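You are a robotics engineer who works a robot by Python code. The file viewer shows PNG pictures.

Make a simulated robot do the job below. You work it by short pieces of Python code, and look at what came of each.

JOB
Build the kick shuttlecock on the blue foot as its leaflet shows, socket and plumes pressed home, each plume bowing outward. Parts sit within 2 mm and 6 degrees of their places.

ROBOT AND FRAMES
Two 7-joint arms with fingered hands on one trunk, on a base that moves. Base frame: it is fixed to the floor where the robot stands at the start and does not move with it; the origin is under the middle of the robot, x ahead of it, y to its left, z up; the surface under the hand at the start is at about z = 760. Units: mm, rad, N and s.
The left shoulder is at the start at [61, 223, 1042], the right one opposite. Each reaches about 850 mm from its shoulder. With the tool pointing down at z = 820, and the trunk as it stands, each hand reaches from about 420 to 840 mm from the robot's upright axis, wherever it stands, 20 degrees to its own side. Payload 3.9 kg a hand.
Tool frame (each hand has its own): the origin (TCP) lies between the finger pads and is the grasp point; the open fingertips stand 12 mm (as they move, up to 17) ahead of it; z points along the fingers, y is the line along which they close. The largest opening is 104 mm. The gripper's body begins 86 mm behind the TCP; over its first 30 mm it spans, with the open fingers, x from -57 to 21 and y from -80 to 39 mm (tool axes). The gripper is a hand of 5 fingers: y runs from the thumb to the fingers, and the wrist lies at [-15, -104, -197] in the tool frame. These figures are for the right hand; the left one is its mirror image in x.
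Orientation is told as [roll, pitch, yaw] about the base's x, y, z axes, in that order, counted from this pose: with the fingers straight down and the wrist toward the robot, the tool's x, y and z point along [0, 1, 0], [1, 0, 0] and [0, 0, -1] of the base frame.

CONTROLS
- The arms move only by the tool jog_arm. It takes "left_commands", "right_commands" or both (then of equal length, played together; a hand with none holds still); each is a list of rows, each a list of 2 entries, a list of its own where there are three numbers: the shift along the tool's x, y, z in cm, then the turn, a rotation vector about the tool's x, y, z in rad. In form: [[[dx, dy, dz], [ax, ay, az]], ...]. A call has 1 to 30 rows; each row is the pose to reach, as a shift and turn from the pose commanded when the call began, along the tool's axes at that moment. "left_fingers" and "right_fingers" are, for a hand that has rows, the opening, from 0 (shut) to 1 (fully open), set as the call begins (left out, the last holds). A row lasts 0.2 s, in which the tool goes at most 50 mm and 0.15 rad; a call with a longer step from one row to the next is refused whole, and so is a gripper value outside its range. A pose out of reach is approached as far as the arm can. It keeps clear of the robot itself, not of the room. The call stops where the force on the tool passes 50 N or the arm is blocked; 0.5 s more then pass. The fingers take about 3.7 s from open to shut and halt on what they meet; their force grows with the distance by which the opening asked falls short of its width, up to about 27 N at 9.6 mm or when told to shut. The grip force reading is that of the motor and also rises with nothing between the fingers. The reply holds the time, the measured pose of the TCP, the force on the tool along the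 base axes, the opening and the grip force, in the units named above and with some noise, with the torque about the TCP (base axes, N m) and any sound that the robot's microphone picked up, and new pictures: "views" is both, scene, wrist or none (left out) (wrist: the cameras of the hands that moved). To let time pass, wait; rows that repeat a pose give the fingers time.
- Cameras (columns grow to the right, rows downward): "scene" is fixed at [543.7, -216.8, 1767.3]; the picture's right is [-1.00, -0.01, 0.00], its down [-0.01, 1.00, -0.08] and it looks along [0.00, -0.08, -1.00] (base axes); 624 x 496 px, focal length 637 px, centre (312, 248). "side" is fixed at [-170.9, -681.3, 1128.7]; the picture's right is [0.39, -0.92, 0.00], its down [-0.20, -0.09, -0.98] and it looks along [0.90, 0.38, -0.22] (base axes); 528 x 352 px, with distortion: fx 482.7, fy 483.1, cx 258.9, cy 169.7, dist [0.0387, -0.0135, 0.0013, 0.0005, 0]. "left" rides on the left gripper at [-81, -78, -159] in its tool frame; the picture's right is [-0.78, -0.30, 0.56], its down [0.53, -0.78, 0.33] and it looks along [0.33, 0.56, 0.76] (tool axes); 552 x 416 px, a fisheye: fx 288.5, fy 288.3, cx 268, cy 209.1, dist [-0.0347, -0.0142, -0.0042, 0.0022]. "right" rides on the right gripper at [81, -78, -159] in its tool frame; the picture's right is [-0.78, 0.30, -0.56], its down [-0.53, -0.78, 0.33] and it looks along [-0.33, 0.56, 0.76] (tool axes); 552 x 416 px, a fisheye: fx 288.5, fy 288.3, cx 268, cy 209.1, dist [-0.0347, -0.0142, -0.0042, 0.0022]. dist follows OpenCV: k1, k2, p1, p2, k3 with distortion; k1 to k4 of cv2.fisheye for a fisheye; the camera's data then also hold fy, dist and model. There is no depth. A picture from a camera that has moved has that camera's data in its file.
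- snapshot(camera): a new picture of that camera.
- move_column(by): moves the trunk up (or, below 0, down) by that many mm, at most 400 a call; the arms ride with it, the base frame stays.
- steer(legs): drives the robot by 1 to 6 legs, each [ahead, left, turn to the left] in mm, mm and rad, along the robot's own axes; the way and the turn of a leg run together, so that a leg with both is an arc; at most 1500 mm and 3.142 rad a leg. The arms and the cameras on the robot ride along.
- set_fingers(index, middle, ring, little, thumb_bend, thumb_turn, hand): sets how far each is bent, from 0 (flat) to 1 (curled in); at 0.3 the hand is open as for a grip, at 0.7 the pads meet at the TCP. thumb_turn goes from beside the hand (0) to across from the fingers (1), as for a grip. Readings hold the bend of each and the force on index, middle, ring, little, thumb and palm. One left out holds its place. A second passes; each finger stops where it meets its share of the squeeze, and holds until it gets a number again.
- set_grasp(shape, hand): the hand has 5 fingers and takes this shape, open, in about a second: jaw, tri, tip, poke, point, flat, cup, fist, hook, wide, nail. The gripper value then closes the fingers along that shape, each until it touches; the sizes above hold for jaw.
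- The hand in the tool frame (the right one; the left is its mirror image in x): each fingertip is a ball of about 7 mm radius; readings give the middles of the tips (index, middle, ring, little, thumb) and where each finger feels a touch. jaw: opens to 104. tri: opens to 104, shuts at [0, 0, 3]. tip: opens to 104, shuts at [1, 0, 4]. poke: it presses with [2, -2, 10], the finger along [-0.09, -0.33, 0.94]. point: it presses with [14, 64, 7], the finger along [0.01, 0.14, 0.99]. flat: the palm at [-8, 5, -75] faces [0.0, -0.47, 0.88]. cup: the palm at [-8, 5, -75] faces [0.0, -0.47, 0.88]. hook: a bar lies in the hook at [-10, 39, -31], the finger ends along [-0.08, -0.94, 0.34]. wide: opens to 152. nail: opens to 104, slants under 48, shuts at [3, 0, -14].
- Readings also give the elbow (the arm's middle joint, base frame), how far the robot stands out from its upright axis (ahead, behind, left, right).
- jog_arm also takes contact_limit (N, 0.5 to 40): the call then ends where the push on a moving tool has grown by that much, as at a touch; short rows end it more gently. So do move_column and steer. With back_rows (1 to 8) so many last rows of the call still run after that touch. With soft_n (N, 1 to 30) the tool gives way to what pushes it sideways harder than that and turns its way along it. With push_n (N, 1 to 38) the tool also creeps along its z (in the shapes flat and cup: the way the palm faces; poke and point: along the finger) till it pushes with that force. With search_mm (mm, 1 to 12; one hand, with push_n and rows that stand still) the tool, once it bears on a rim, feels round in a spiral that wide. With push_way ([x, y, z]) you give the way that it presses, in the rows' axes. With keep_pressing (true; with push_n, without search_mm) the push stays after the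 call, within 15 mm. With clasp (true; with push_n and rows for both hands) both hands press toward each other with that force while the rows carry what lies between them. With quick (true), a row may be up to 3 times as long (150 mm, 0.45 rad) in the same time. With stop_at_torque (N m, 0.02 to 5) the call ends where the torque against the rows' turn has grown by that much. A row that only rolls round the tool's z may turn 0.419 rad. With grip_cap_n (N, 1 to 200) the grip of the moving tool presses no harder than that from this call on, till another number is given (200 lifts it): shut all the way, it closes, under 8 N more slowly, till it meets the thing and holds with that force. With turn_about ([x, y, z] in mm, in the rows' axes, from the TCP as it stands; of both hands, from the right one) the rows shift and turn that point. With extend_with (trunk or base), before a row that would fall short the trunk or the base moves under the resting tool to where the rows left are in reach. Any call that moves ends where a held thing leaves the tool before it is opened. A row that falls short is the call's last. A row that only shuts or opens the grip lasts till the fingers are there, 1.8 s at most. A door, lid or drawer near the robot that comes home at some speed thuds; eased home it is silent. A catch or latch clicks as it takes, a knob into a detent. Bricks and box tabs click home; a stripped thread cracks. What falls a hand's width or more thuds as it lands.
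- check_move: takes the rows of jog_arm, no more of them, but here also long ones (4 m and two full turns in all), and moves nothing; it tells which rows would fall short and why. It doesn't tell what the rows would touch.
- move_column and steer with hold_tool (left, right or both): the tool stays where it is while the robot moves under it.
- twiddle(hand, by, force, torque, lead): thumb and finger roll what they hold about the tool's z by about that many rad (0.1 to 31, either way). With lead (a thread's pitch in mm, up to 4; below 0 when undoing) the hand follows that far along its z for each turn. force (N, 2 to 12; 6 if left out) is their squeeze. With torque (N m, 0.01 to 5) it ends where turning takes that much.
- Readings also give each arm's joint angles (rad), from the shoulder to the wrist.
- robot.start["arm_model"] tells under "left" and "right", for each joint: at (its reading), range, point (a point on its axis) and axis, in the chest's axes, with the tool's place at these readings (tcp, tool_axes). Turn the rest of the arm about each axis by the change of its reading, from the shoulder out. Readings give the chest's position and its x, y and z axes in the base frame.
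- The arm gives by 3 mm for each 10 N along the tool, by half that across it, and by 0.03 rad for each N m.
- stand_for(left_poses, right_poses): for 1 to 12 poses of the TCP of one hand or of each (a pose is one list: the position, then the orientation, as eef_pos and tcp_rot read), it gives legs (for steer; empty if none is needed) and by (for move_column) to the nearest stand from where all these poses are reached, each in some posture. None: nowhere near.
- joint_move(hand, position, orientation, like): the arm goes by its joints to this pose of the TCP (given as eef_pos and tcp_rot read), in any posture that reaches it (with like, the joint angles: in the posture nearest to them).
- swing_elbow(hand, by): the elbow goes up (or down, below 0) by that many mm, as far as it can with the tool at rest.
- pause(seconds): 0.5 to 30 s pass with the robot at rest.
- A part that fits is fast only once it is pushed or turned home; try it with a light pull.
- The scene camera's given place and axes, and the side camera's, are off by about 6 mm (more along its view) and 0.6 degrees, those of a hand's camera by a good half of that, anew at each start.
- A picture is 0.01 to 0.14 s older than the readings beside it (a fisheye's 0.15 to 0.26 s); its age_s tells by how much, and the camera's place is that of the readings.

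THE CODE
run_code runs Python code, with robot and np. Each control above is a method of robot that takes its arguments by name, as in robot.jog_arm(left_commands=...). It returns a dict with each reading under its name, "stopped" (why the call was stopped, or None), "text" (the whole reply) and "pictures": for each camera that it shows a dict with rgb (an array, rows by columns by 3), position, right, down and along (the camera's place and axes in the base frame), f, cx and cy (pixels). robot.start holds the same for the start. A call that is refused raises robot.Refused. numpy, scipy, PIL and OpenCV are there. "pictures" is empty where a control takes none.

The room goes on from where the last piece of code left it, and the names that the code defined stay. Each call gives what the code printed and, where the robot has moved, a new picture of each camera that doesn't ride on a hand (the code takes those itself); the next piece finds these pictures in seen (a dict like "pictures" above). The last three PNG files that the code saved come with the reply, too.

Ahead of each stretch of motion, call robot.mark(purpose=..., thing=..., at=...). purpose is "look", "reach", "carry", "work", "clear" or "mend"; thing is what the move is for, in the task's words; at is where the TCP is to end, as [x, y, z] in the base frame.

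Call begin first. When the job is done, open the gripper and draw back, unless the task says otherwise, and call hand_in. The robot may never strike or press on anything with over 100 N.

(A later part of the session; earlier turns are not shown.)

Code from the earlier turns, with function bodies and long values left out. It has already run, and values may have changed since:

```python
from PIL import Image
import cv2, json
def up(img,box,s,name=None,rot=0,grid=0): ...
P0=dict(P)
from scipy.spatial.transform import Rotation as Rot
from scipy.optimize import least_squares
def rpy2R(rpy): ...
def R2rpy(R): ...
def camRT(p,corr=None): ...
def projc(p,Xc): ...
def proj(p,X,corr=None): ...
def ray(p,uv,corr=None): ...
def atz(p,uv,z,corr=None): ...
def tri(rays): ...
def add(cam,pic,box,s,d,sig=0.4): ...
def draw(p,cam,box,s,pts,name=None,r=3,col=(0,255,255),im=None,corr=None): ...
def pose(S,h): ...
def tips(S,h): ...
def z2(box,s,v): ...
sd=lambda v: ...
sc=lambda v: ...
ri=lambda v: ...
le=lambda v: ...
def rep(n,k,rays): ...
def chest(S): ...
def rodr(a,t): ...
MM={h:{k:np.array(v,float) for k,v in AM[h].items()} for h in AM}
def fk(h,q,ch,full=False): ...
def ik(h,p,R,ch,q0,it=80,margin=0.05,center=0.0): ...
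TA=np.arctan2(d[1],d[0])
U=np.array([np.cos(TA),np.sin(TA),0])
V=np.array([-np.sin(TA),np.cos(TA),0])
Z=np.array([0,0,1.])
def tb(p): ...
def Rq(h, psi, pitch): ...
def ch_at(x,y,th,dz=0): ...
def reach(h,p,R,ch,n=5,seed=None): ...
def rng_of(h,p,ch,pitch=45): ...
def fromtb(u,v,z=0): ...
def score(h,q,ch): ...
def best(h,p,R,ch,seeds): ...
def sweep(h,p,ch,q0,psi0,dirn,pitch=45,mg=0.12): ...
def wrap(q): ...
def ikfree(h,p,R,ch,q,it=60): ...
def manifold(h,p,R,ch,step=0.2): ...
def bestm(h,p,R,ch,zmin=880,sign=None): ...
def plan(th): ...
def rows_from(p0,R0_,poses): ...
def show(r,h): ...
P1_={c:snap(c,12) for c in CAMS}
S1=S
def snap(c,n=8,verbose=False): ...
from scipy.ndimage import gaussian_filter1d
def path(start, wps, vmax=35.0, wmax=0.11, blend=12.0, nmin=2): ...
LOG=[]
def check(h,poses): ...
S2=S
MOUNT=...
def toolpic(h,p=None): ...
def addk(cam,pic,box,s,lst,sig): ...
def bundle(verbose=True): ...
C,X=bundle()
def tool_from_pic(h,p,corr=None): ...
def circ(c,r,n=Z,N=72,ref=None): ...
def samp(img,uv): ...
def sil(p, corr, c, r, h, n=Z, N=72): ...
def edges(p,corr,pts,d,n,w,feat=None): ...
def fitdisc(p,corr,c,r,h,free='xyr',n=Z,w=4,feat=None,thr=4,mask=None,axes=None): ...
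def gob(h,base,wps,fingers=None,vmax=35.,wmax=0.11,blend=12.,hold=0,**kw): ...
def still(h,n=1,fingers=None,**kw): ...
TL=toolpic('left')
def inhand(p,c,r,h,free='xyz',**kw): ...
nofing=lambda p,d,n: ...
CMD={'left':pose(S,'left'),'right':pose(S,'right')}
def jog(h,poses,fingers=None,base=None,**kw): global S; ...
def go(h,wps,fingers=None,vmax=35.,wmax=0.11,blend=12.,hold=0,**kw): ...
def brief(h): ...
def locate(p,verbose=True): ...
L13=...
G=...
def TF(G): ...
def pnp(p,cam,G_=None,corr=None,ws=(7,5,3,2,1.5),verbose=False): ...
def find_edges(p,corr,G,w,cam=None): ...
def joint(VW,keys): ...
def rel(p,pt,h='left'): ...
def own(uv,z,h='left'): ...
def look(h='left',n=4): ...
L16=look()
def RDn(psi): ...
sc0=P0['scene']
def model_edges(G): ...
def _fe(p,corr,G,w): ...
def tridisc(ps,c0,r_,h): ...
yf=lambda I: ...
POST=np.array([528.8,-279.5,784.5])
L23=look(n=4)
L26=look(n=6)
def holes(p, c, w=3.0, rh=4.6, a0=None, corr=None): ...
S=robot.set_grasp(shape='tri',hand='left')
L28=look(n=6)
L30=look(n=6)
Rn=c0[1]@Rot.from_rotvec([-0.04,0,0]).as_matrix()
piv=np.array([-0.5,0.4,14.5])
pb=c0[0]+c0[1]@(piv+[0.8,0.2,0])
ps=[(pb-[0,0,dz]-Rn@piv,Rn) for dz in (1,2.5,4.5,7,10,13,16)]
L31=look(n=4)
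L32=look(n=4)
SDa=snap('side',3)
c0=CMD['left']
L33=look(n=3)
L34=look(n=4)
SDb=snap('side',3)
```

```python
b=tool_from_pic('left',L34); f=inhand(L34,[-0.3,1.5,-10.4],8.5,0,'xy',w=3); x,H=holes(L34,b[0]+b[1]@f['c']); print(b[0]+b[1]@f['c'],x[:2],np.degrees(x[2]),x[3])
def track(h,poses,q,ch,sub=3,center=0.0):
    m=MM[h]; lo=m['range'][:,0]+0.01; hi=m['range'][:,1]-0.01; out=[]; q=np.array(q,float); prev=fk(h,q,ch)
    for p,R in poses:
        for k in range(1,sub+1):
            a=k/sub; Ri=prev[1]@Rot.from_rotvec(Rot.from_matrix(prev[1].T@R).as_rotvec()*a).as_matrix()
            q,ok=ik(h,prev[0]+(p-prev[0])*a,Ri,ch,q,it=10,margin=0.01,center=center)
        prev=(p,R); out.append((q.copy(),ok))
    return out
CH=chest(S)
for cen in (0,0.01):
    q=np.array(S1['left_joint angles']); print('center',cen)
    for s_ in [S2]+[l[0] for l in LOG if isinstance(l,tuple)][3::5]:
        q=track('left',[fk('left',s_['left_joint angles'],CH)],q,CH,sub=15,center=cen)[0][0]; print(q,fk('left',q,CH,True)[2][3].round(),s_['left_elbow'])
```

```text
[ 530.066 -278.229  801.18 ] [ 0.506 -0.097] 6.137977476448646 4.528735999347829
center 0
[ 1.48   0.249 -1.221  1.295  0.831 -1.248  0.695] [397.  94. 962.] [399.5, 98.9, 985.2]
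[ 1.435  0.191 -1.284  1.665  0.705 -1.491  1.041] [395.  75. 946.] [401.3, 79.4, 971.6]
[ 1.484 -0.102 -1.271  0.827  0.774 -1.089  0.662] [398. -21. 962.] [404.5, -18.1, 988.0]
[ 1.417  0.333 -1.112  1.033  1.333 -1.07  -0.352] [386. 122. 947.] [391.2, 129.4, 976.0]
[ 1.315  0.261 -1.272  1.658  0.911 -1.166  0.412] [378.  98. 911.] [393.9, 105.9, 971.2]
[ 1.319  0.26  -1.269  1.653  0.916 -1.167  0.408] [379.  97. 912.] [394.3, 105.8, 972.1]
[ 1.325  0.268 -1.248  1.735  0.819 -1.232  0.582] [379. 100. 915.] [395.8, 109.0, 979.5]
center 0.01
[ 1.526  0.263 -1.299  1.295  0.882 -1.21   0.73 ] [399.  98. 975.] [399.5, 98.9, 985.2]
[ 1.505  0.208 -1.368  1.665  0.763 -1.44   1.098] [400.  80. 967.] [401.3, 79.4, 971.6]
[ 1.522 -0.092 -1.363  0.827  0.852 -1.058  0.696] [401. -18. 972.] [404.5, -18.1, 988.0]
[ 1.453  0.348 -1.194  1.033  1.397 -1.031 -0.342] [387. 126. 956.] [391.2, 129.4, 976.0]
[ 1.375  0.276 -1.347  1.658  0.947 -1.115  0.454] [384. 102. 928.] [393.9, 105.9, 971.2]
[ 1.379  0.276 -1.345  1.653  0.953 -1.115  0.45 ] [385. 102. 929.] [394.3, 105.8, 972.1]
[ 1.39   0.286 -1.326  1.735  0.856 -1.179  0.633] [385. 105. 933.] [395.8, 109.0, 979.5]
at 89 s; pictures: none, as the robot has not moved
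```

```python
def chain(pr,step=5.):
    out=[]
    for a,b in zip(pr,pr[1:]):
        a=np.array(a,float);b=np.array(b,float); n=max(1,int(np.linalg.norm(b[:3]-a[:3])/max(step,min(a[3],b[3])*0.5)))
        out+=[a+(b-a)*k/n for k in range(n+1)]
    return np.array(out)
def hand_spheres(h,w=2.):
    g=w/2
    parts=dict(
     thumb=chain([(0,-7.3-g,3,7.3),(0,-15-g*.85,-14,8.8),(0,-26-g*.5,-45,12),(0,-30-g*.2,-62,19),(-3,-32,-90,21)],2.5),
     index=chain([(0,7.3+g,3.5,6.8),(1,16.5+g*.85,-11,7.8),(4,25+g*.55,-34,9),(9,20,-78,11)],2.5),
     mid=chain([(-9.5,-3,-50,7),(-10,8,-36,8),(-11,30,-38,9),(-12,24,-82,11)]),
     ring=chain([(-25,-7,-56,7),(-28,6,-40,8),(-30,28,-40,9),(-31,22,-84,11)]),
     little=chain([(-36,-9,-60,7),(-42,4,-46,8),(-48,24,-48,9),(-48,18,-88,11)]),
     palm=np.vstack([chain([(x,10,-92,20),(x*0.8-3,-28,-118,26)]) for x in (0,-19,-38)]),
     wrist=chain([(-15,-50,-128,36),(-15,-72,-154,42),(-15,-104,-197,54)]),
     cam=np.vstack([[(86,-86,-171,27)],chain([(80,-86,-171,9),(20,-72,-154,9)])]))
    names=np.concatenate([[k]*len(v) for k,v in parts.items()]); A=np.vstack(list(parts.values()))
    if h=='left': A[:,0]*=-1
    return A,names
def body(h,p,R,q=None,w=2.):
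    A,n=hand_spheres(h,w); A=np.c_[p+A[:,:3]@R.T,A[:,3]]
    if q is not None:
        pts=fk(h,q,CH,True)[2]; wr=pts[5]; el=pts[3]; mid=wr-np.sign((wr-el)@fk(h,q,CH,True)[3][4])*fk(h,q,CH,True)[3][4]*200
        B=chain([np.r_[wr,45],np.r_[mid,45],np.r_[el,65]]); B2=chain([np.r_[el,65],np.r_[pts[1],65]])
        A=np.vstack([A,B,B2]); n=np.r_[n,['forearm']*len(B),['upper']*len(B2)]
    return A,n
def plume(hole,az,tilt=15.,L=153.,pin=0.,bend=11.):
    d=np.array([np.cos(TA+np.radians(az)),np.sin(TA+np.radians(az)),0]); tn=np.cross(Z,d)
    s=np.arange(0,L,2.); a=np.radians(tilt+bend*np.clip(s-15,0,None)/138); c=hole+np.cumsum(np.outer(np.sin(a),d)+np.outer(np.cos(a),Z),0)*2
    pts=[np.c_[c,np.full(len(c),1.5)]]
    x=np.clip((s-35)/(L-35),0,1); hw=16.5*np.sin(np.pi*x**0.8)**0.6
    for k in (-1,-.5,.5,1): pts.append(np.c_[(c+np.outer(hw*k,tn))[s>36][::2],np.full(len(c[s>36][::2]),0.5)])
    if pin: pts.append(np.array([np.r_[hole-Z*k,1.5] for k in np.arange(0,pin+.1,2)]))
    return np.vstack(pts)
from scipy.spatial.distance import cdist
def gap(A,B):
    D=cdist(A[:,:3],B[:,:3])-A[:,3:]-B[:,3]; i=np.unravel_index(D.argmin(),D.shape); return D[i],i[0]
def boxgap(A,lo,hi):
    T=tb(A[:,:3]); d=np.linalg.norm(np.maximum(0,np.maximum(np.array(lo)-T,T-np.array(hi))),axis=1)-A[:,3]; return d.min(),d.argmin()
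def leafgap(A,u0,v0,v1):
    T=tb(A[:,:3])-[u0,0,760]; s=T[:,0]*0.5+T[:,2]*0.866; n=-T[:,0]*0.866+T[:,2]*0.5
    d=np.linalg.norm(np.c_[np.maximum(n,0),np.maximum(0,s-305),np.maximum(0,np.maximum(v0-T[:,1],T[:,1]-v1))],axis=1)-A[:,3]; return d.min(),d.argmin()
def envgaps(A):
    return dict(table=boxgap(A,[-122,-1200,700],[500,290,760]),stand=boxgap(A,[-12,-200,750],[170,-134,778]),board=boxgap(A,[18,98,750],[140,220,787]),
      leaf1=leafgap(A,270,-160,265),leaf2=leafgap(A,219,-700,-224),shuttle=boxgap(A,[-15,-530,750],[70,-445,905]))
F0=np.array([G['ox'],G['oy'],0])
PH={'P1':fromtb(5,-147,777.5),'P2':fromtb(55,-183,777.5),'P3':fromtb(105,-147,777.5),'P4':fromtb(155,-183,777.5)}
print({k:tb(X[k]) for k in PH})
PL={k:plume(v,0,15,166 if k=='P2' else 153) for k,v in PH.items()}
def azv(az): return np.array([np.cos(TA+np.radians(az)),np.sin(TA+np.radians(az)),0])
TIP=np.array([0.5,-0.3,3.3])
def grasp(hole,az,tilt,psi,s=30.,pitch=45.):
    qd=azv(az)*np.sin(np.radians(tilt))+Z*np.cos(np.radians(tilt))
    z=azv(psi)*np.cos(np.radians(pitch))-Z*np.sin(np.radians(pitch)); y=np.cross(z,qd); y/=np.linalg.norm(y); R=np.array([np.cross(y,z),y,z]).T
    return hole+qd*s-R@TIP,R
def moved(pose_,hole,hole2,az2,dt=3.,az=0.):
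    M=Rot.from_rotvec(Z*np.radians(az2-az)).as_matrix()@Rot.from_rotvec(-np.cross(Z,azv(az))*np.radians(dt)).as_matrix()
    return hole2+M@(pose_[0]-hole),M@pose_[1]
def evalpath(h,poses,q,obst,w=2.,held=None,label='',pr=True):
    tr=track(h,poses,q,CH,center=0.01); worst={}
    for i,((p,R),(qq,ok)) in enumerate(zip(poses,tr)):
        A,n=body(h,p,R,qq,w)
        if held is not None: A=np.vstack([A,np.c_[p+held[:,:3]@R.T,held[:,3]]]); n=np.r_[n,['held']*len(held)]
        g=envgaps(A[n!='held']); g.update({k:gap(A,B) for k,B in obst.items()})
        for k,(d,j) in g.items():
            if k not in worst or d<worst[k][0]: worst[k]=(round(float(d),1),str(n[j]),i)
    qs=np.array([t[0] for t in tr]); m=MM[h]; mg=np.minimum(qs-m['range'][:,0],m['range'][:,1]-qs).min(0)
    if pr: print(label,len(poses),'ik',all(t[1] for t in tr),'margin',mg.min().round(2),'j',mg.argmin()+1,'elbow',tb(fk(h,qs[-1],CH,True)[2][3]).round(),{k:v for k,v in worst.items() if v[0]<45})
    return qs[-1]
TOP=np.array([POST[0],POST[1],799.5])
def simulate(th,order,q=None):
    q=np.array(S['right_joint angles']) if q is None else q; cur=pose(S,'right'); st=dict(PL); done={}; allb=[]
    for k,psi,az in order:
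        g=grasp(PH[k],0,15,psi); pre=(g[0]-g[1][:,2]*35,g[1]); hi=(pre[0]+Z*130,g[1])
        own_=st.pop(k); ob={**st,**done}
        ps=path(cur,[hi,pre,g]); q=evalpath('right',ps,q,ob,w=14,label=k+' reach')
        held=np.c_[(own_[:,:3]-g[0])@g[1],own_[:,3]]
        h2=TOP+azv(az+th)*4.6; pl=moved(g,PH[k],h2,az+th)
        mid=moved(g,PH[k],(PH[k]+h2)/2+Z*160,(az+th)/2)
        ps=path(g,[(g[0]+Z*170,g[1]),mid,(pl[0]+Z*150,pl[1]),pl]); q=evalpath('right',ps,q,ob,held=held,label=k+' carry')
        allb+=[body('right',*pl,q)[0],body('right',pl[0]+Z*20,pl[1],q)[0]]
        done['in'+k]=plume(h2,az+th,12); cur=(pl[0]-pl[1][:,2]*50+Z*100,pl[1])
        q=evalpath('right',path(pl,[(pl[0]-pl[1][:,2]*50,pl[1]),cur]),q,{**st,**done},w=9,label=k+' clear')
    return allb
allb=simulate(4,[('P4',105,90),('P3',150,-90),('P2',177,0),('P1',182,-180)])
```

```text
{'P1': array([   4.899, -147.203,  778.125]), 'P2': array([  54.878, -183.36 ,  778.17 ]), 'P3': array([ 105.029, -146.956,  778.132]), 'P4': array([ 154.861, -183.217,  778.109])}
P4 reach 16 ik True margin 0.15 j 1 elbow [-138. -469. 1098.] {'table': (35.4, 'index', 15), 'stand': (18.3, 'index', 15), 'leaf2': (38.9, 'ring', 15), 'P2': (40.6, 'thumb', 10), 'P3': (33.7, 'thumb', 15)}
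P4 carry 27 ik False margin 0.01 j 2 elbow [ -72. -338. 1101.] {'stand': (30.7, 'index', 0), 'leaf2': (44.7, 'ring', 0), 'P2': (29.7, 'thumb', 3), 'P3': (19.2, 'thumb', 2)}
P4 clear 7 ik False margin 0.01 j 2 elbow [ -73. -337. 1108.] {'inP4': (4.6, 'thumb', 0)}
P3 reach 14 ik False margin 0.01 j 2 elbow [-100. -416. 1086.] {'table': (36.3, 'little', 13), 'stand': (18.7, 'index', 13), 'leaf2': (41.6, 'little', 11), 'P2': (9.3, 'thumb', 8), 'inP4': (38.6, 'index', 0)}
P3 carry 25 ik False margin 0.01 j 5 elbow [ -77. -358. 1100.] {'stand': (31.8, 'index', 0), 'P1': (42.9, 'thumb', 3), 'P2': (0.7, 'thumb', 3), 'inP4': (7.0, 'held', 24)}
P3 clear 7 ik False margin 0.01 j 7 elbow [-118. -402. 1169.] {'inP4': (16.3, 'thumb', 0), 'inP3': (-3.4, 'index', 4)}
P2 reach 27 ik False margin 0.01 j 5 elbow [ -93. -402. 1088.] {'table': (38.9, 'index', 26), 'stand': (20.9, 'index', 26), 'leaf2': (40.2, 'wrist', 24), 'P1': (31.8, 'index', 21), 'inP3': (9.2, 'index', 0)}
P2 carry 17 ik False margin 0.01 j 2 elbow [ -72. -339. 1100.] {'stand': (32.8, 'little', 0), 'P1': (14.7, 'index', 3), 'inP4': (-1.2, 'index', 15), 'inP3': (-2.1, 'thumb', 15)}
P2 clear 7 ik False margin 0.01 j 2 elbow [ -73. -337. 1107.] {'inP4': (5.3, 'index', 0), 'inP3': (3.3, 'thumb', 0), 'inP2': (-5.0, 'index', 4)}
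P1 reach 11 ik False margin 0.01 j 2 elbow [ -90. -395. 1090.] {'table': (38.9, 'thumb', 10), 'stand': (20.9, 'thumb', 10), 'inP3': (32.5, 'index', 2), 'inP2': (10.8, 'index', 0)}
P1 carry 40 ik False margin 0.01 j 2 elbow [ -73. -336. 1108.] {'stand': (32.8, 'thumb', 0), 'inP4': (-0.7, 'thumb', 38), 'inP3': (-2.7, 'index', 38), 'inP2': (7.0, 'held', 39)}
P1 clear 7 ik False margin 0.01 j 2 elbow [ -86. -340. 1149.] {'inP4': (4.7, 'thumb', 0), 'inP3': (3.8, 'index', 0), 'inP2': (23.3, 'index', 0), 'inP1': (-5.4, 'thumb', 4)}
at 89 s; pictures: none, as the robot has not moved
```

```python
def solve(h,p,R,ez,sign=1):
    o=[s for s in manifold(h,p,R,CH,0.12) if s[0]>0.1 and s[1][4]*sign>0 and s[1][1]<1.5]
    return min(o,key=lambda s:abs(s[2][2]-ez))[1] if o else None
def simulate(th,order,ez=1050):
    st=dict(PL); done={}; allb=[]; cur=None
    for k,psi,az in order:
        g=grasp(PH[k],0,15,psi); pre=(g[0]-g[1][:,2]*35,g[1]); hi=(pre[0]+Z*130,g[1])
        if cur is None: cur=(hi[0]+Z,hi[1]); q=solve('right',*cur,ez); print(q)
        own_=st.pop(k); ob={**st,**done}
        ps=path(cur,[hi,pre,g]); q=evalpath('right',ps,q,ob,w=14,label=k+' reach')
        held=np.c_[(own_[:,:3]-g[0])@g[1],own_[:,3]]
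        h2=TOP+azv(az+th)*4.6; pl=moved(g,PH[k],h2,az+th)
        mid=moved(g,PH[k],(PH[k]+h2)/2+Z*160,(az+th)/2)
        ps=path(g,[(g[0]+Z*170,g[1]),mid,(pl[0]+Z*150,pl[1]),pl]); q=evalpath('right',ps,q,ob,held=held,label=k+' carry'); print('    q',q)
        allb+=[body('right',*pl,q)[0],body('right',pl[0]+Z*20,pl[1],q)[0]]
        done['in'+k]=plume(h2,az+th,12); cur=(pl[0]-pl[1][:,2]*80+Z*80,pl[1])
        q=evalpath('right',path(pl,[(pl[0]-pl[1][:,2]*80,pl[1]),cur]),q,{**st,**done},w=9,label=k+' clear',pr=False)
    return allb
allb=simulate(4,[('P4',105,90),('P3',150,-90),('P2',177,0),('P1',182,-180)])
RB=np.vstack(allb)
def visible(h,p,R,pt,w=30):
    pt_t=R.T@(pt-p); uv=proj(toolpic(h),pt_t,C[h])[0]
    return uv,(300<uv[0]<470)&(50<uv[1]<370)
res=[]
for az in (62,70,78):
  for el in (30,36):
    for dist in (190,220,250):
        cp=TOP+dist*(azv(az)*np.cos(np.radians(el))+Z*np.sin(np.radians(el)))
        for psi in (-40,-55,-70,-85):
            for tx in (0,15,30,45):
                for ty in (0,-15,15,30):
                    R=RDn(psi)@Rot.from_rotvec(np.radians([-tx,0,0])).as_matrix()@Rot.from_rotvec(np.radians([0,-ty,0])).as_matrix()
                    p=cp-R@MOUNT['left'][0]; uv,ok=visible('left',p,R,TOP)
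                    uv4=visible('left',p,R,PH['P4']+Z*60)[0]; uvt=visible('left',p,R,TOP+Z*90)[0]
                    if not ok or uv4[1]<15 or uv4[0]<230 or uvt[1]<10 or uvt[0]>500: continue
                    A,n=body('left',p,R,None,30); e=min(v[0] for v in envgaps(A).values())
                    if e<20: continue
                    res.append((round(float(gap(A,RB[::2])[0])),az,el,dist,psi,tx,ty,round(float(e)),uv.round().tolist(),uv4.round().tolist(),tb(p).round().tolist()))
for dist in (190,220,250):
    for r_ in sorted([r_ for r_ in res if r_[3]==dist],reverse=True)[:7]: print(r_)
```

```text
[ 1.807  1.159 -1.399  1.425  1.816 -1.07   0.887]
P4 reach 7 ik True margin 0.96 j 6 elbow [-157. -493. 1004.] {'table': (35.4, 'index', 6), 'stand': (18.3, 'index', 6), 'leaf2': (38.9, 'ring', 6), 'shuttle': (37.9, 'forearm', 6), 'P2': (40.5, 'thumb', 1), 'P3': (33.7, 'thumb', 6)}
P4 carry 27 ik True margin 0.18 j 6 elbow [ -65. -265.  972.] {'stand': (30.7, 'index', 0), 'leaf2': (44.7, 'ring', 0), 'shuttle': (44.8, 'forearm', 0), 'P1': (8.9, 'forearm', 26), 'P2': (26.2, 'forearm', 26), 'P3': (19.2, 'thumb', 2)}
    q [ 1.506  0.365 -1.241  0.951  2.048 -1.671 -0.394]
P3 reach 14 ik False margin 0.01 j 6 elbow [-104. -416.  974.] {'table': (36.3, 'little', 13), 'stand': (18.7, 'index', 13), 'leaf2': (41.6, 'little', 11), 'shuttle': (30.2, 'forearm', 13), 'P2': (9.3, 'thumb', 8)}
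P3 carry 25 ik True margin 0.22 j 4 elbow [ -83. -372.  979.] {'stand': (31.8, 'index', 0), 'shuttle': (34.1, 'forearm', 0), 'P1': (42.9, 'thumb', 3), 'P2': (0.7, 'thumb', 3), 'inP4': (7.0, 'held', 24)}
    q [ 1.508  0.701 -1.543  2.274  0.514 -1.68   2.743]
P2 reach 27 ik True margin 0.01 j 6 elbow [ -83. -371.  980.] {'table': (38.9, 'index', 26), 'stand': (20.9, 'index', 26), 'leaf2': (40.2, 'wrist', 24), 'P1': (31.8, 'index', 21), 'inP3': (22.3, 'index', 0)}
P2 carry 17 ik True margin 0.05 j 6 elbow [ -70. -303.  963.] {'stand': (32.8, 'little', 0), 'P1': (10.7, 'forearm', 16), 'inP4': (-1.2, 'index', 15), 'inP3': (-2.1, 'thumb', 15)}
    q [ 1.461  0.477 -1.221  1.021  2.163 -1.548 -0.506]
P1 reach 12 ik True margin 0.04 j 6 elbow [ -97. -387.  948.] {'table': (38.9, 'thumb', 11), 'stand': (20.9, 'thumb', 11), 'shuttle': (37.4, 'forearm', 11), 'inP3': (42.9, 'index', 2), 'inP2': (16.3, 'index', 0)}
P1 carry 40 ik False margin 0.01 j 7 elbow [ -60. -253.  998.] {'stand': (32.8, 'thumb', 0), 'shuttle': (38.6, 'forearm', 0), 'inP4': (-0.7, 'thumb', 38), 'inP3': (-2.7, 'index', 38), 'inP2': (7.0, 'held', 39)}
    q [ 1.612  0.334 -1.594  1.719  0.762 -1.997  2.992]
(-1, 78, 36, 190, -55, 45, 30, 41, [469.0, 300.0], [312.0, 198.0], [128.0, -3.0, 841.0])
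(-1, 70, 36, 190, -85, 30, 0, 31, [469.0, 158.0], [263.0, 140.0], [146.0, 5.0, 813.0])
(-3, 78, 30, 190, -70, 45, 15, 41, [470.0, 231.0], [297.0, 181.0], [130.0, 6.0, 826.0])
(-14, 70, 30, 190, -70, 45, 30, 25, [442.0, 270.0], [255.0, 201.0], [109.0, -19.0, 824.0])
(-15, 78, 36, 190, -85, 30, 0, 31, [440.0, 170.0], [251.0, 148.0], [125.0, 11.0, 813.0])
(-15, 78, 30, 190, -85, 45, 0, 52, [468.0, 206.0], [289.0, 193.0], [129.0, 1.0, 837.0])
(-23, 70, 30, 190, -85, 45, 15, 41, [441.0, 239.0], [244.0, 209.0], [108.0, -20.0, 826.0])
(26, 70, 30, 220, -85, 30, 0, 29, [458.0, 128.0], [272.0, 125.0], [158.0, 40.0, 811.0])
(15, 78, 36, 220, -55, 30, 30, 27, [444.0, 244.0], [302.0, 135.0], [119.0, 41.0, 814.0])
(13, 70, 36, 220, -85, 30, 0, 49, [469.0, 158.0], [278.0, 141.0], [154.0, 28.0, 830.0])
(12, 62, 36, 220, -70, 30, 30, 33, [448.0, 244.0], [262.0, 150.0], [128.0, 7.0, 814.0])
(8, 78, 36, 220, -55, 45, 30, 61, [469.0, 300.0], [324.0, 205.0], [133.0, 21.0, 858.0])
(8, 78, 36, 220, -70, 30, 15, 29, [443.0, 199.0], [279.0, 132.0], [124.0, 41.0, 817.0])
(8, 78, 30, 220, -70, 45, 15, 48, [469.0, 231.0], [310.0, 184.0], [135.0, 31.0, 841.0])
(42, 70, 30, 250, -85, 30, 0, 32, [458.0, 128.0], [285.0, 124.0], [167.0, 64.0, 826.0])
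(38, 62, 30, 250, -70, 30, 30, 22, [452.0, 212.0], [278.0, 137.0], [146.0, 41.0, 809.0])
(31, 62, 30, 250, -85, 30, 15, 29, [443.0, 167.0], [256.0, 140.0], [151.0, 40.0, 812.0])
(29, 70, 36, 250, -85, 30, 0, 52, [469.0, 159.0], [292.0, 141.0], [162.0, 51.0, 848.0])
(25, 78, 36, 250, -55, 30, 30, 29, [444.0, 244.0], [313.0, 142.0], [124.0, 64.0, 831.0])
(23, 78, 30, 250, -70, 45, 15, 51, [469.0, 231.0], [321.0, 187.0], [140.0, 57.0, 856.0])
(21, 62, 36, 250, -70, 30, 30, 47, [448.0, 244.0], [276.0, 156.0], [139.0, 28.0, 831.0])
at 89 s; pictures: none, as the robot has not moved
```

```python
def infov(uv,m=12): return (m<uv[0]<552-m)&(m<uv[1]<416-m)&(np.hypot(uv[0]-268,uv[1]-209)<300-m)
res=[]
for az in (66,72,78):
  for el in (33,38,43):
    for dist in (200,225,250):
        cp=TOP+dist*(azv(az)*np.cos(np.radians(el))+Z*np.sin(np.radians(el)))
        for psi in (-45,-55,-65,-75,-85,-95):
            for tx in (0,10,20,30):
                for ty in (-10,0,10,20):
                    R=RDn(psi)@Rot.from_rotvec(np.radians([-tx,0,0])).as_matrix()@Rot.from_rotvec(np.radians([0,-ty,0])).as_matrix()
                    p=cp-R@MOUNT['left'][0]; uv=proj(TL,(np.array([TOP,TOP+Z*70,PH['P4'],fromtb(-32,0,763),fromtb(-11,54,761)])-p)@R,C['left'])
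                    if not all(infov(u_) for u_ in uv) or uv[2][0]<250 or uv[0][0]>490: continue
                    A,n=body('left',p,R,None,30); e=min(v[0] for v in envgaps(A).values())
                    if e<18: continue
                    res.append((round(float(gap(A,RB[::2])[0])),az,el,dist,psi,tx,ty,round(float(e)),uv[0].round().tolist(),uv[2].round().tolist(),tb(p).round().tolist()))
for dist in (200,225,250):
    for r_ in sorted([r_ for r_ in res if r_[3]==dist],reverse=True)[:7]: print(r_)
```

```text
(30, 72, 43, 200, -55, 20, 20, 19, [481.0, 215.0], [328.0, 125.0], [139.0, 42.0, 796.0])
(27, 72, 38, 200, -75, 20, 0, 20, [474.0, 118.0], [302.0, 112.0], [160.0, 48.0, 800.0])
(27, 66, 33, 200, -75, 30, 10, 19, [486.0, 163.0], [306.0, 157.0], [158.0, 19.0, 800.0])
(26, 78, 38, 200, -55, 30, 20, 26, [482.0, 223.0], [338.0, 158.0], [140.0, 39.0, 808.0])
(25, 72, 43, 200, -65, 20, 10, 24, [482.0, 177.0], [315.0, 120.0], [148.0, 42.0, 802.0])
(25, 66, 38, 200, -65, 30, 20, 27, [489.0, 224.0], [315.0, 171.0], [149.0, 12.0, 808.0])
(20, 78, 38, 200, -65, 30, 10, 31, [482.0, 192.0], [329.0, 154.0], [144.0, 38.0, 814.0])
(44, 66, 43, 225, -75, 10, 0, 24, [473.0, 102.0], [296.0, 82.0], [172.0, 71.0, 810.0])
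(41, 72, 43, 225, -55, 20, 20, 20, [481.0, 215.0], [338.0, 130.0], [145.0, 59.0, 813.0])
(41, 72, 38, 225, -75, 20, 0, 22, [474.0, 119.0], [313.0, 112.0], [166.0, 66.0, 815.0])
(40, 66, 33, 225, -75, 30, 10, 32, [486.0, 163.0], [317.0, 157.0], [166.0, 38.0, 813.0])
(37, 78, 43, 225, -75, 20, -10, 47, [489.0, 116.0], [336.0, 108.0], [169.0, 71.0, 846.0])
(37, 78, 38, 225, -55, 30, 20, 26, [482.0, 223.0], [347.0, 162.0], [144.0, 58.0, 824.0])
(37, 72, 43, 225, -65, 20, 10, 23, [482.0, 177.0], [325.0, 123.0], [153.0, 59.0, 819.0])
(73, 72, 43, 250, -65, 10, 0, 34, [487.0, 102.0], [332.0, 61.0], [174.0, 114.0, 827.0])
(70, 78, 38, 250, -65, 20, 0, 31, [488.0, 116.0], [349.0, 91.0], [168.0, 111.0, 831.0])
(66, 72, 33, 250, -75, 20, 0, 27, [466.0, 92.0], [317.0, 97.0], [176.0, 97.0, 813.0])
(64, 66, 43, 250, -65, 10, 10, 20, [481.0, 139.0], [321.0, 81.0], [166.0, 93.0, 815.0])
(63, 78, 43, 250, -65, 10, 0, 26, [466.0, 102.0], [321.0, 64.0], [155.0, 119.0, 827.0])
(61, 78, 38, 250, -75, 20, -10, 50, [478.0, 90.0], [338.0, 95.0], [176.0, 103.0, 846.0])
(61, 72, 38, 250, -65, 20, 10, 19, [481.0, 150.0], [334.0, 111.0], [163.0, 90.0, 820.0])
at 89 s; pictures: none, as the robot has not moved
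```

```python
def park(az,el,dist,psi,tx,ty=0):
    cp=TOP+dist*(azv(az)*np.cos(np.radians(el))+Z*np.sin(np.radians(el)))
    R=RDn(psi)@Rot.from_rotvec(np.radians([-tx,0,0])).as_matrix()@Rot.from_rotvec(np.radians([0,-ty,0])).as_matrix()
    return cp-R@MOUNT['left'][0],R
PK=park(74,39,232,-72,17); A,n=body('left',*PK,None,30)
print(tb(PK[0]),gap(A,RB)[0],{k:round(v[0]) for k,v in envgaps(A).items()},proj(TL,(np.array([TOP,TOP+Z*70,PH['P4']])-PK[0])@PK[1],C['left']))
c0=CMD['left']; dn=(c0[0]+[-0.3,-0.7,-3.2],c0[1])
ps=path(dn,[(dn[0]+Z*45,dn[1]),(PK[0]+Z*10-U*40-V*20,PK[1]),PK],vmax=25,blend=8)
evalpath('left',ps[3:],S['left_joint angles'],{'sock':np.array([np.r_[TOP-Z*8,10]]),**PL},w=34)
if check('left',ps):
    jog('left',[(c0[0]+[0,-0.3,-1.6],c0[1]),dn]); brief('left')
    robot.mark(purpose='clear',thing='socket',at=PK[0].round().tolist())
    jog('left',[dn]*3+ps+[ps[-1]]*2,fingers=0.32); brief('left')
    LP=look(n=16); SCp=snap('scene',4); SDp=snap('side',4)
    up(LP['rgb'],(250,0,552,260),4,'a.png',grid=10)
```

```text
[163.694  83.317 816.181] 47.64577622004033 {'table': 39, 'stand': 194, 'board': 19, 'leaf1': 96, 'leaf2': 287, 'shuttle': 506} [[470.404 110.826]
 [441.347  27.591]
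 [314.552  95.545]]
 10 ik False margin 0.25 j 4 elbow [-200.  229.  987.] {'table': (38.9, 'thumb', 9), 'board': (15.7, 'thumb', 8), 'sock': (25.6, 'thumb', 0)}
left hand would fall short: row 12, 13 (row 12: the arm is stretched; short by 15.0 mm and 0.0 rad; the last pose is in reach with the trunk moved by -150.0 mm; with extend_with the robot looks for a place from which the rows are in reach)
at 89 s; pictures: scene, side
```

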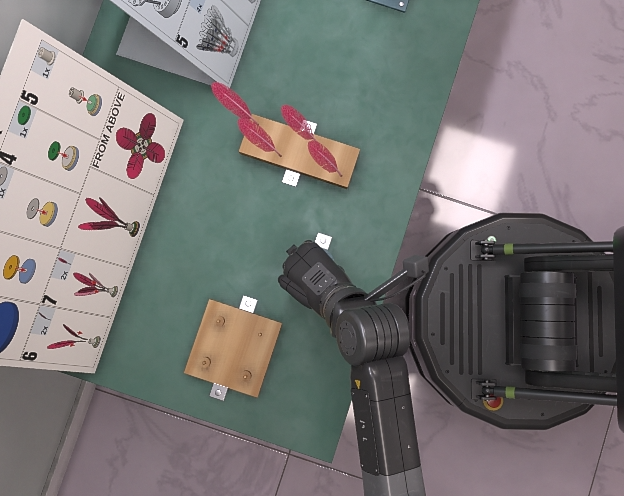

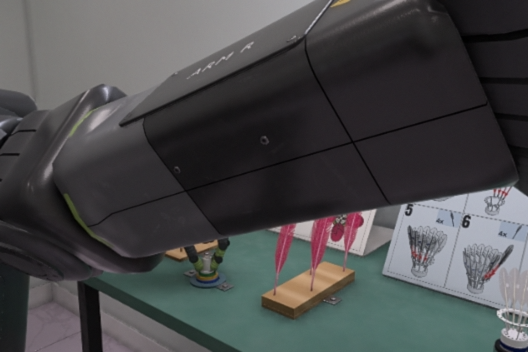

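```python
shL=fk('left',S['left_joint angles'],CH,True)[2][1]
print(np.linalg.norm(PK[0]+PK[1]@[15,-104.5,-197.3]-shL))
res=[]
for az in (80,83):
  for el in (35,38,41,44):
    for dist in (205,220,235):
        for psi in (-50,-57,-64,-71,-78):
            for tx in (5,12,19,26):
                for ty in (-12,-4,4,12):
                    p,R=park(az,el,dist,psi,tx,ty); d=np.linalg.norm(p+R@[15,-104.5,-197.3]-shL)
                    if d>612: continue
                    uv=proj(TL,(np.array([TOP,TOP+Z*70,PH['P4'],fromtb(-32,0,763),fromtb(-11,54,761)])-p)@R,C['left'])
                    if not all(infov(u_) for u_ in uv) or uv[2][0]<250 or uv[0][0]>490: continue
                    A,n=body('left',p,R,None,30); e=min(v[0] for v in envgaps(A).values())
                    if e<16: continue
                    res.append((round(float(gap(A,RB[::2])[0])),az,el,dist,psi,tx,ty,round(float(e)),round(float(d)),uv[0].round().tolist(),uv[2].round().tolist(),tb(p).round().tolist()))
for dist in (205,220,235):
    for r_ in sorted([r_ for r_ in res if r_[3]==dist],reverse=True)[:6]: print(r_)
```

```text
654.5278831159612
(27, 83, 44, 205, -71, 19, -12, 36, 607, [490.0, 111.0], [337.0, 94.0], [162.0, 71.0, 836.0])
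(44, 83, 44, 220, -57, 19, 4, 18, 609, [490.0, 158.0], [351.0, 95.0], [147.0, 88.0, 822.0])
(43, 83, 44, 220, -64, 12, -4, 17, 610, [470.0, 104.0], [322.0, 65.0], [149.0, 100.0, 819.0])
(41, 83, 41, 220, -71, 19, -12, 38, 611, [483.0, 96.0], [339.0, 87.0], [165.0, 89.0, 838.0])
(36, 83, 44, 220, -71, 19, -12, 45, 608, [490.0, 111.0], [342.0, 95.0], [164.0, 81.0, 846.0])
(55, 83, 44, 235, -57, 12, 4, 16, 611, [472.0, 129.0], [336.0, 68.0], [139.0, 113.0, 818.0])
(52, 83, 44, 235, -50, 19, 12, 21, 607, [487.0, 186.0], [364.0, 105.0], [139.0, 98.0, 825.0])
(52, 83, 44, 235, -57, 19, 4, 28, 610, [490.0, 158.0], [356.0, 97.0], [148.0, 99.0, 833.0])
(46, 83, 44, 235, -71, 19, -12, 56, 610, [490.0, 111.0], [348.0, 95.0], [165.0, 92.0, 857.0])
at 89 s; pictures: none, as the robot has not moved
```

```python
PK=park(82.5,41,222,-68,17,-9); A,n=body('left',*PK,None,30)
print(tb(PK[0]),gap(A,RB)[0],{k:round(v[0]) for k,v in envgaps(A).items()},proj(TL,(np.array([TOP,TOP+Z*70,PH['P4']])-PK[0])@PK[1],C['left']))
c0=CMD['left']; dn=(c0[0]+[-0.3,-0.7,-3.2],c0[1])
ps=path(dn,[(dn[0]+Z*45,dn[1]),(PK[0]+Z*10-U*40-V*20,PK[1]),PK],vmax=25,blend=8)
evalpath('left',ps[3:],S['left_joint angles'],{'sock':np.array([np.r_[TOP-Z*8,10]]),**PL},w=34)
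if check('left',ps):
    jog('left',[(c0[0]+[0,-0.3,-1.6],c0[1]),dn]); brief('left')
    robot.mark(purpose='clear',thing='socket',at=PK[0].round().tolist())
    jog('left',[dn]*3+ps+[ps[-1]]*2,fingers=0.32); brief('left')
    LP=look(n=16); SCp=snap('scene',4); SDp=snap('side',4)
    up(LP['rgb'],(250,0,552,260),4,'a.png',grid=10)
```

```text
[162.483  97.22  829.77 ] 46.11135291633566 {'table': 53, 'stand': 211, 'board': 29, 'leaf1': 114, 'leaf2': 302, 'shuttle': 517} [[480.666  93.989]
 [438.6    10.956]
 [335.184  77.083]]
 10 ik True margin 0.48 j 2 elbow [-213.  268.  977.] {'board': (28.1, 'thumb', 8), 'sock': (27.9, 'thumb', 0)}
every row is in reach
t 89.8 stop: None | pos [528.7, -278.4, 790.5] rot [-0.002, -0.044, -0.792] err [0.  1.  2.7] [-4. -1.  0.] F [-0.4, -0.2, 3.7] w 8.9 g 9.8 ff [5.2, 8.1, 0.0, 0.0, 10.2, 0.0] elbow [395.4, 112.0, 979.8]
   q [1.545, 0.307, -1.513, 1.737, 0.93, -1.052, 0.749] tips [[-8.7, 10.4, 4.5], [8.9, 9.9, 3.8], [0.6, -13.1, 2.8]] {'left_touch': [[-5.8, 8.5, 3.9], [6.1, 7.5, 8.5], None, None, [0.5, -6.6, 2.7]]}
t 94.8 stop: None | pos [714.4, -236.3, 830.5] rot [0.155, -0.302, -1.488] err [ 1.4 -0.3  0.7] [-5.  2.  2.] F [-0.5, -0.4, 0.6] w 34.0 g 0.0 ff [0.1, 0.1, 0.0, 0.1, 0.0, 0.0] elbow [405.2, 41.5, 981.1]
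   q [1.529, 0.094, -1.108, 0.627, 1.883, -1.058, -1.244] tips [[-9.7, 23.6, 4.4], [8.0, 24.0, 3.5], [-0.1, -25.6, 2.1]] {'left_mean force': [0.16, 0.1, 0.13], 'right_mean force': [-0.17, 0.0, -0.17]}
pnp 238 med 0.13 [-1.268  0.71   1.126] [ 0.505  6.013 -0.385]
tool by picture [ 713.781 -234.964  829.38 ] [ 0.151 -0.299 -1.488]
at 95 s; pictures: scene, side, a.png
```

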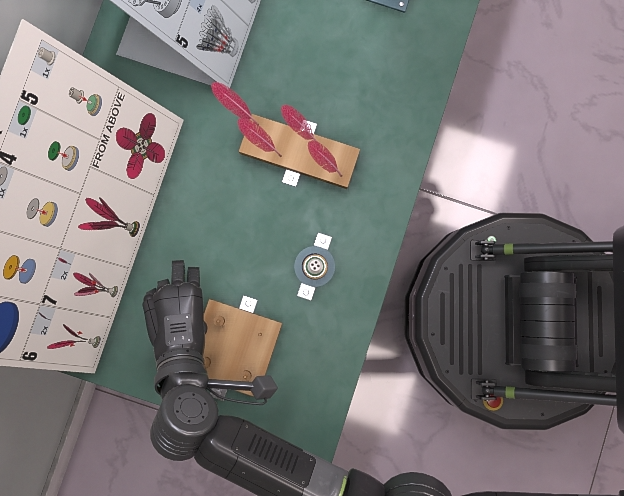

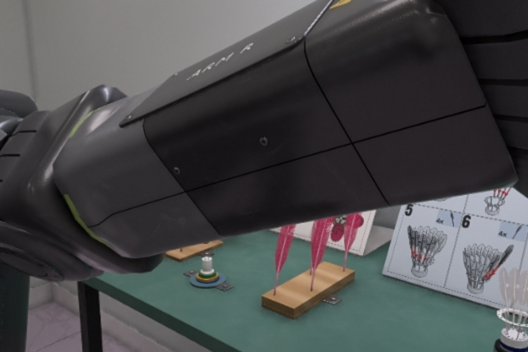

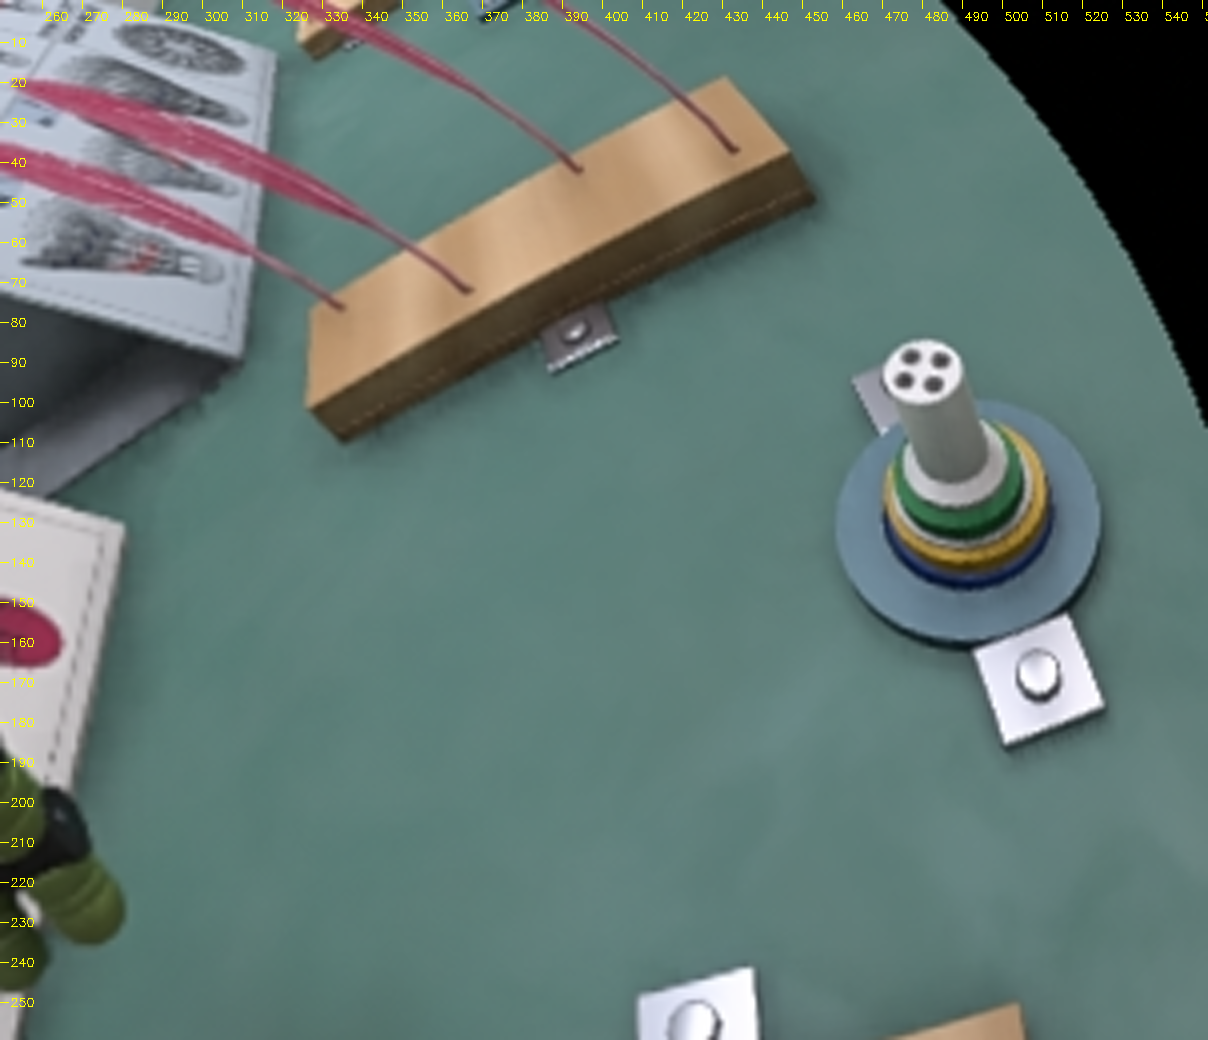

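```python
mag=lambda I:((I[...,0]+I[...,2])/2-I[...,1])/(I.mean(-1)+40)*100
def ridge(p,corr,pt,tg,w=4.,avg=1.2,feat=mag,rq=1.5):
    uv=proj(p,pt,corr)[0]; t2=proj(p,pt+0.1*tg,corr)[0]-uv; t2/=np.linalg.norm(t2); nr=np.array([t2[1],-t2[0]])
    Hi,Wi=p['rgb'].shape[:2]
    if not(3<uv[0]<Wi-3 and 2<uv[1]<Hi-3): return None
    hw=rq*p['f']/np.linalg.norm(pt-camRT(p,corr)[1])+2.0
    s=np.arange(-w-hw-1,w+hw+1.01,0.1); a=np.linspace(-avg,avg,5)
    y=feat(samp(p['rgb'],uv+s[:,None,None]*nr+a[None,:,None]*t2)).mean(1)
    ys=gaussian_filter1d(y,8); ys[np.abs(s)>w]=-1e9; k=ys.argmax(); n=int(hw*10)
    if abs(s[k])>w-0.15: return None
    lo=y[k-n-5:k-n+5].mean(); hi=y[k+n-5:k+n+5].mean(); pk=y[k-4:k+5].max()
    if pk-max(lo,hi)<5: return None
    l=k
    while y[l]>(pk+lo)/2 and l>k-n: l-=1
    r=k
    while y[r]>(pk+hi)/2 and r<k+n: r+=1
    return uv+nr*(s[l]+s[r])/2,nr,(s[r]-s[l])
for p in (SCp,): p['cam']='scene'; p['corr']=sc0['corr']
SDp['cam']='side'; SDp['corr']=P0['side']['corr']
QV=[LP,L16,L23,L26,L30,L34,L28,L13,SCp,SDp,P1_['left'],P1_['right'],P0['right']]
def trace(views,p0,tg,w=4.,axes=None):
    axes=np.array([U,V]) if axes is None else axes; pt=np.array(p0,float)
    for it in range(2):
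        ms=[(p,ridge(p,p['corr'],pt,tg,w if it==0 else 2)) for p in views]; ms=[(p,m) for p,m in ms if m is not None]
        if len(ms)<2: return pt,0,0
        f=lambda x:np.r_[[(proj(p,pt+x@axes,p['corr'])[0]-m[0])@m[1] for p,m in ms],x*0.01]
        s=least_squares(f,[0,0],loss='cauchy',f_scale=0.3); pt=pt+s.x@axes
    return pt,len(ms),np.median(np.abs(s.fun[:-2]))
QT={}
for k in PH:
    out=[]
    for h_ in (2,5,9,13,17,21,25,29,33):
        pt,n,e=trace(QV,PH[k]+Z*h_+U*h_*0.25,Z+U*0.25); out.append(pt)
    QT[k]=np.array(out); d=(QT[k]-PH[k]); print(k,'u',(d@U).round(2),'\n   v',(d@V).round(2),n,round(e,2))
print([round(ridge(p,p['corr'],QT['P1'][5],Z+U*.25)[2]*np.linalg.norm(QT['P1'][5]-camRT(p,p['corr'])[1])/288,2) for p in (L16,L23,L26)])
f=tridisc((LP,SCp),TOP,8.5,0); x,H=holes(LP,f); print(x[:2],np.degrees(x[2]),x[3]); x2,_=holes(SCp,f); print(x2[:2],np.degrees(x2[2]),x2[3])
def ortho(p,c,ax,ay,rx,ry,res=0.1,corr=None):
    us,vs=np.meshgrid(np.arange(rx[0],rx[1],res),np.arange(ry[1],ry[0],-res)); pts=c+us.reshape(-1,1)*ax+vs.reshape(-1,1)*ay
    uv=proj(p,pts,p['corr'] if corr is None else corr).reshape(*us.shape,2).astype(np.float32)-0.5
    im=cv2.remap(p['rgb'],uv[...,0],uv[...,1],cv2.INTER_CUBIC); st=10 if res>0.09 else 5
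    for a in range(int(np.ceil(rx[0]/st))*st,int(rx[1]),st): X_=int((a-rx[0])/res); cv2.line(im,(X_,0),(X_,8),(255,255,0)); cv2.putText(im,str(a),(X_+2,20),0,0.4,(255,255,0))
    for a in range(int(np.ceil(ry[0]/st))*st,int(ry[1]),st): Y_=int((ry[1]-a)/res); cv2.line(im,(0,Y_),(8,Y_),(255,255,0)); cv2.putText(im,str(a),(10,Y_+4),0,0.4,(255,255,0))
    return im
qd=Z*np.cos(.3)+U*np.sin(.3)
Image.fromarray(np.hstack([ortho(L16,PH['P1']-U,-V,qd,(-25,25),(-5,95),0.125),ortho(L26,PH['P1']-U,-V,qd,(-25,25),(-5,95),0.125),ortho(LP,PH['P3'],U,Z,(-15,45),(-5,95),0.125)])).save('a.png')
```

```text
P1 u [0.89 1.36 1.9  2.64 3.75 4.9  5.98 7.28 8.81] 
   v [0.1  0.04 0.05 0.12 0.16 0.18 0.21 0.19 0.48] 11 0.13
P2 u [0.67 1.36 1.81 2.65 3.66 4.92 6.38 7.44 9.66] 
   v [-0.01  0.18  0.13  0.15  0.11  0.39  0.59  0.42  1.31] 7 0.37
P3 u [0.8  1.28 1.68 2.49 3.63 4.8  6.07 7.68 8.83] 
   v [0.09 0.11 0.22 0.29 0.25 0.21 0.15 0.05 0.27] 10 0.12
P4 u [0.92 1.35 1.99 2.82 3.54 4.98 5.98 7.31 8.69] 
   v [ 0.03  0.08 -0.08 -0.09 -0.07 -0.03  0.2   0.24  0.4 ] 4 0.1
[np.float64(2.64), np.float64(2.66), np.float64(2.78)]
[ 526.951 -284.87   795.729] [0.91, 0.91]
[-0.872  0.247] 6.798476305234937 4.772348872852706
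[ 0.554 -0.098] -36.729167820871766 6.87946177151561
at 95 s; pictures: a.png
```

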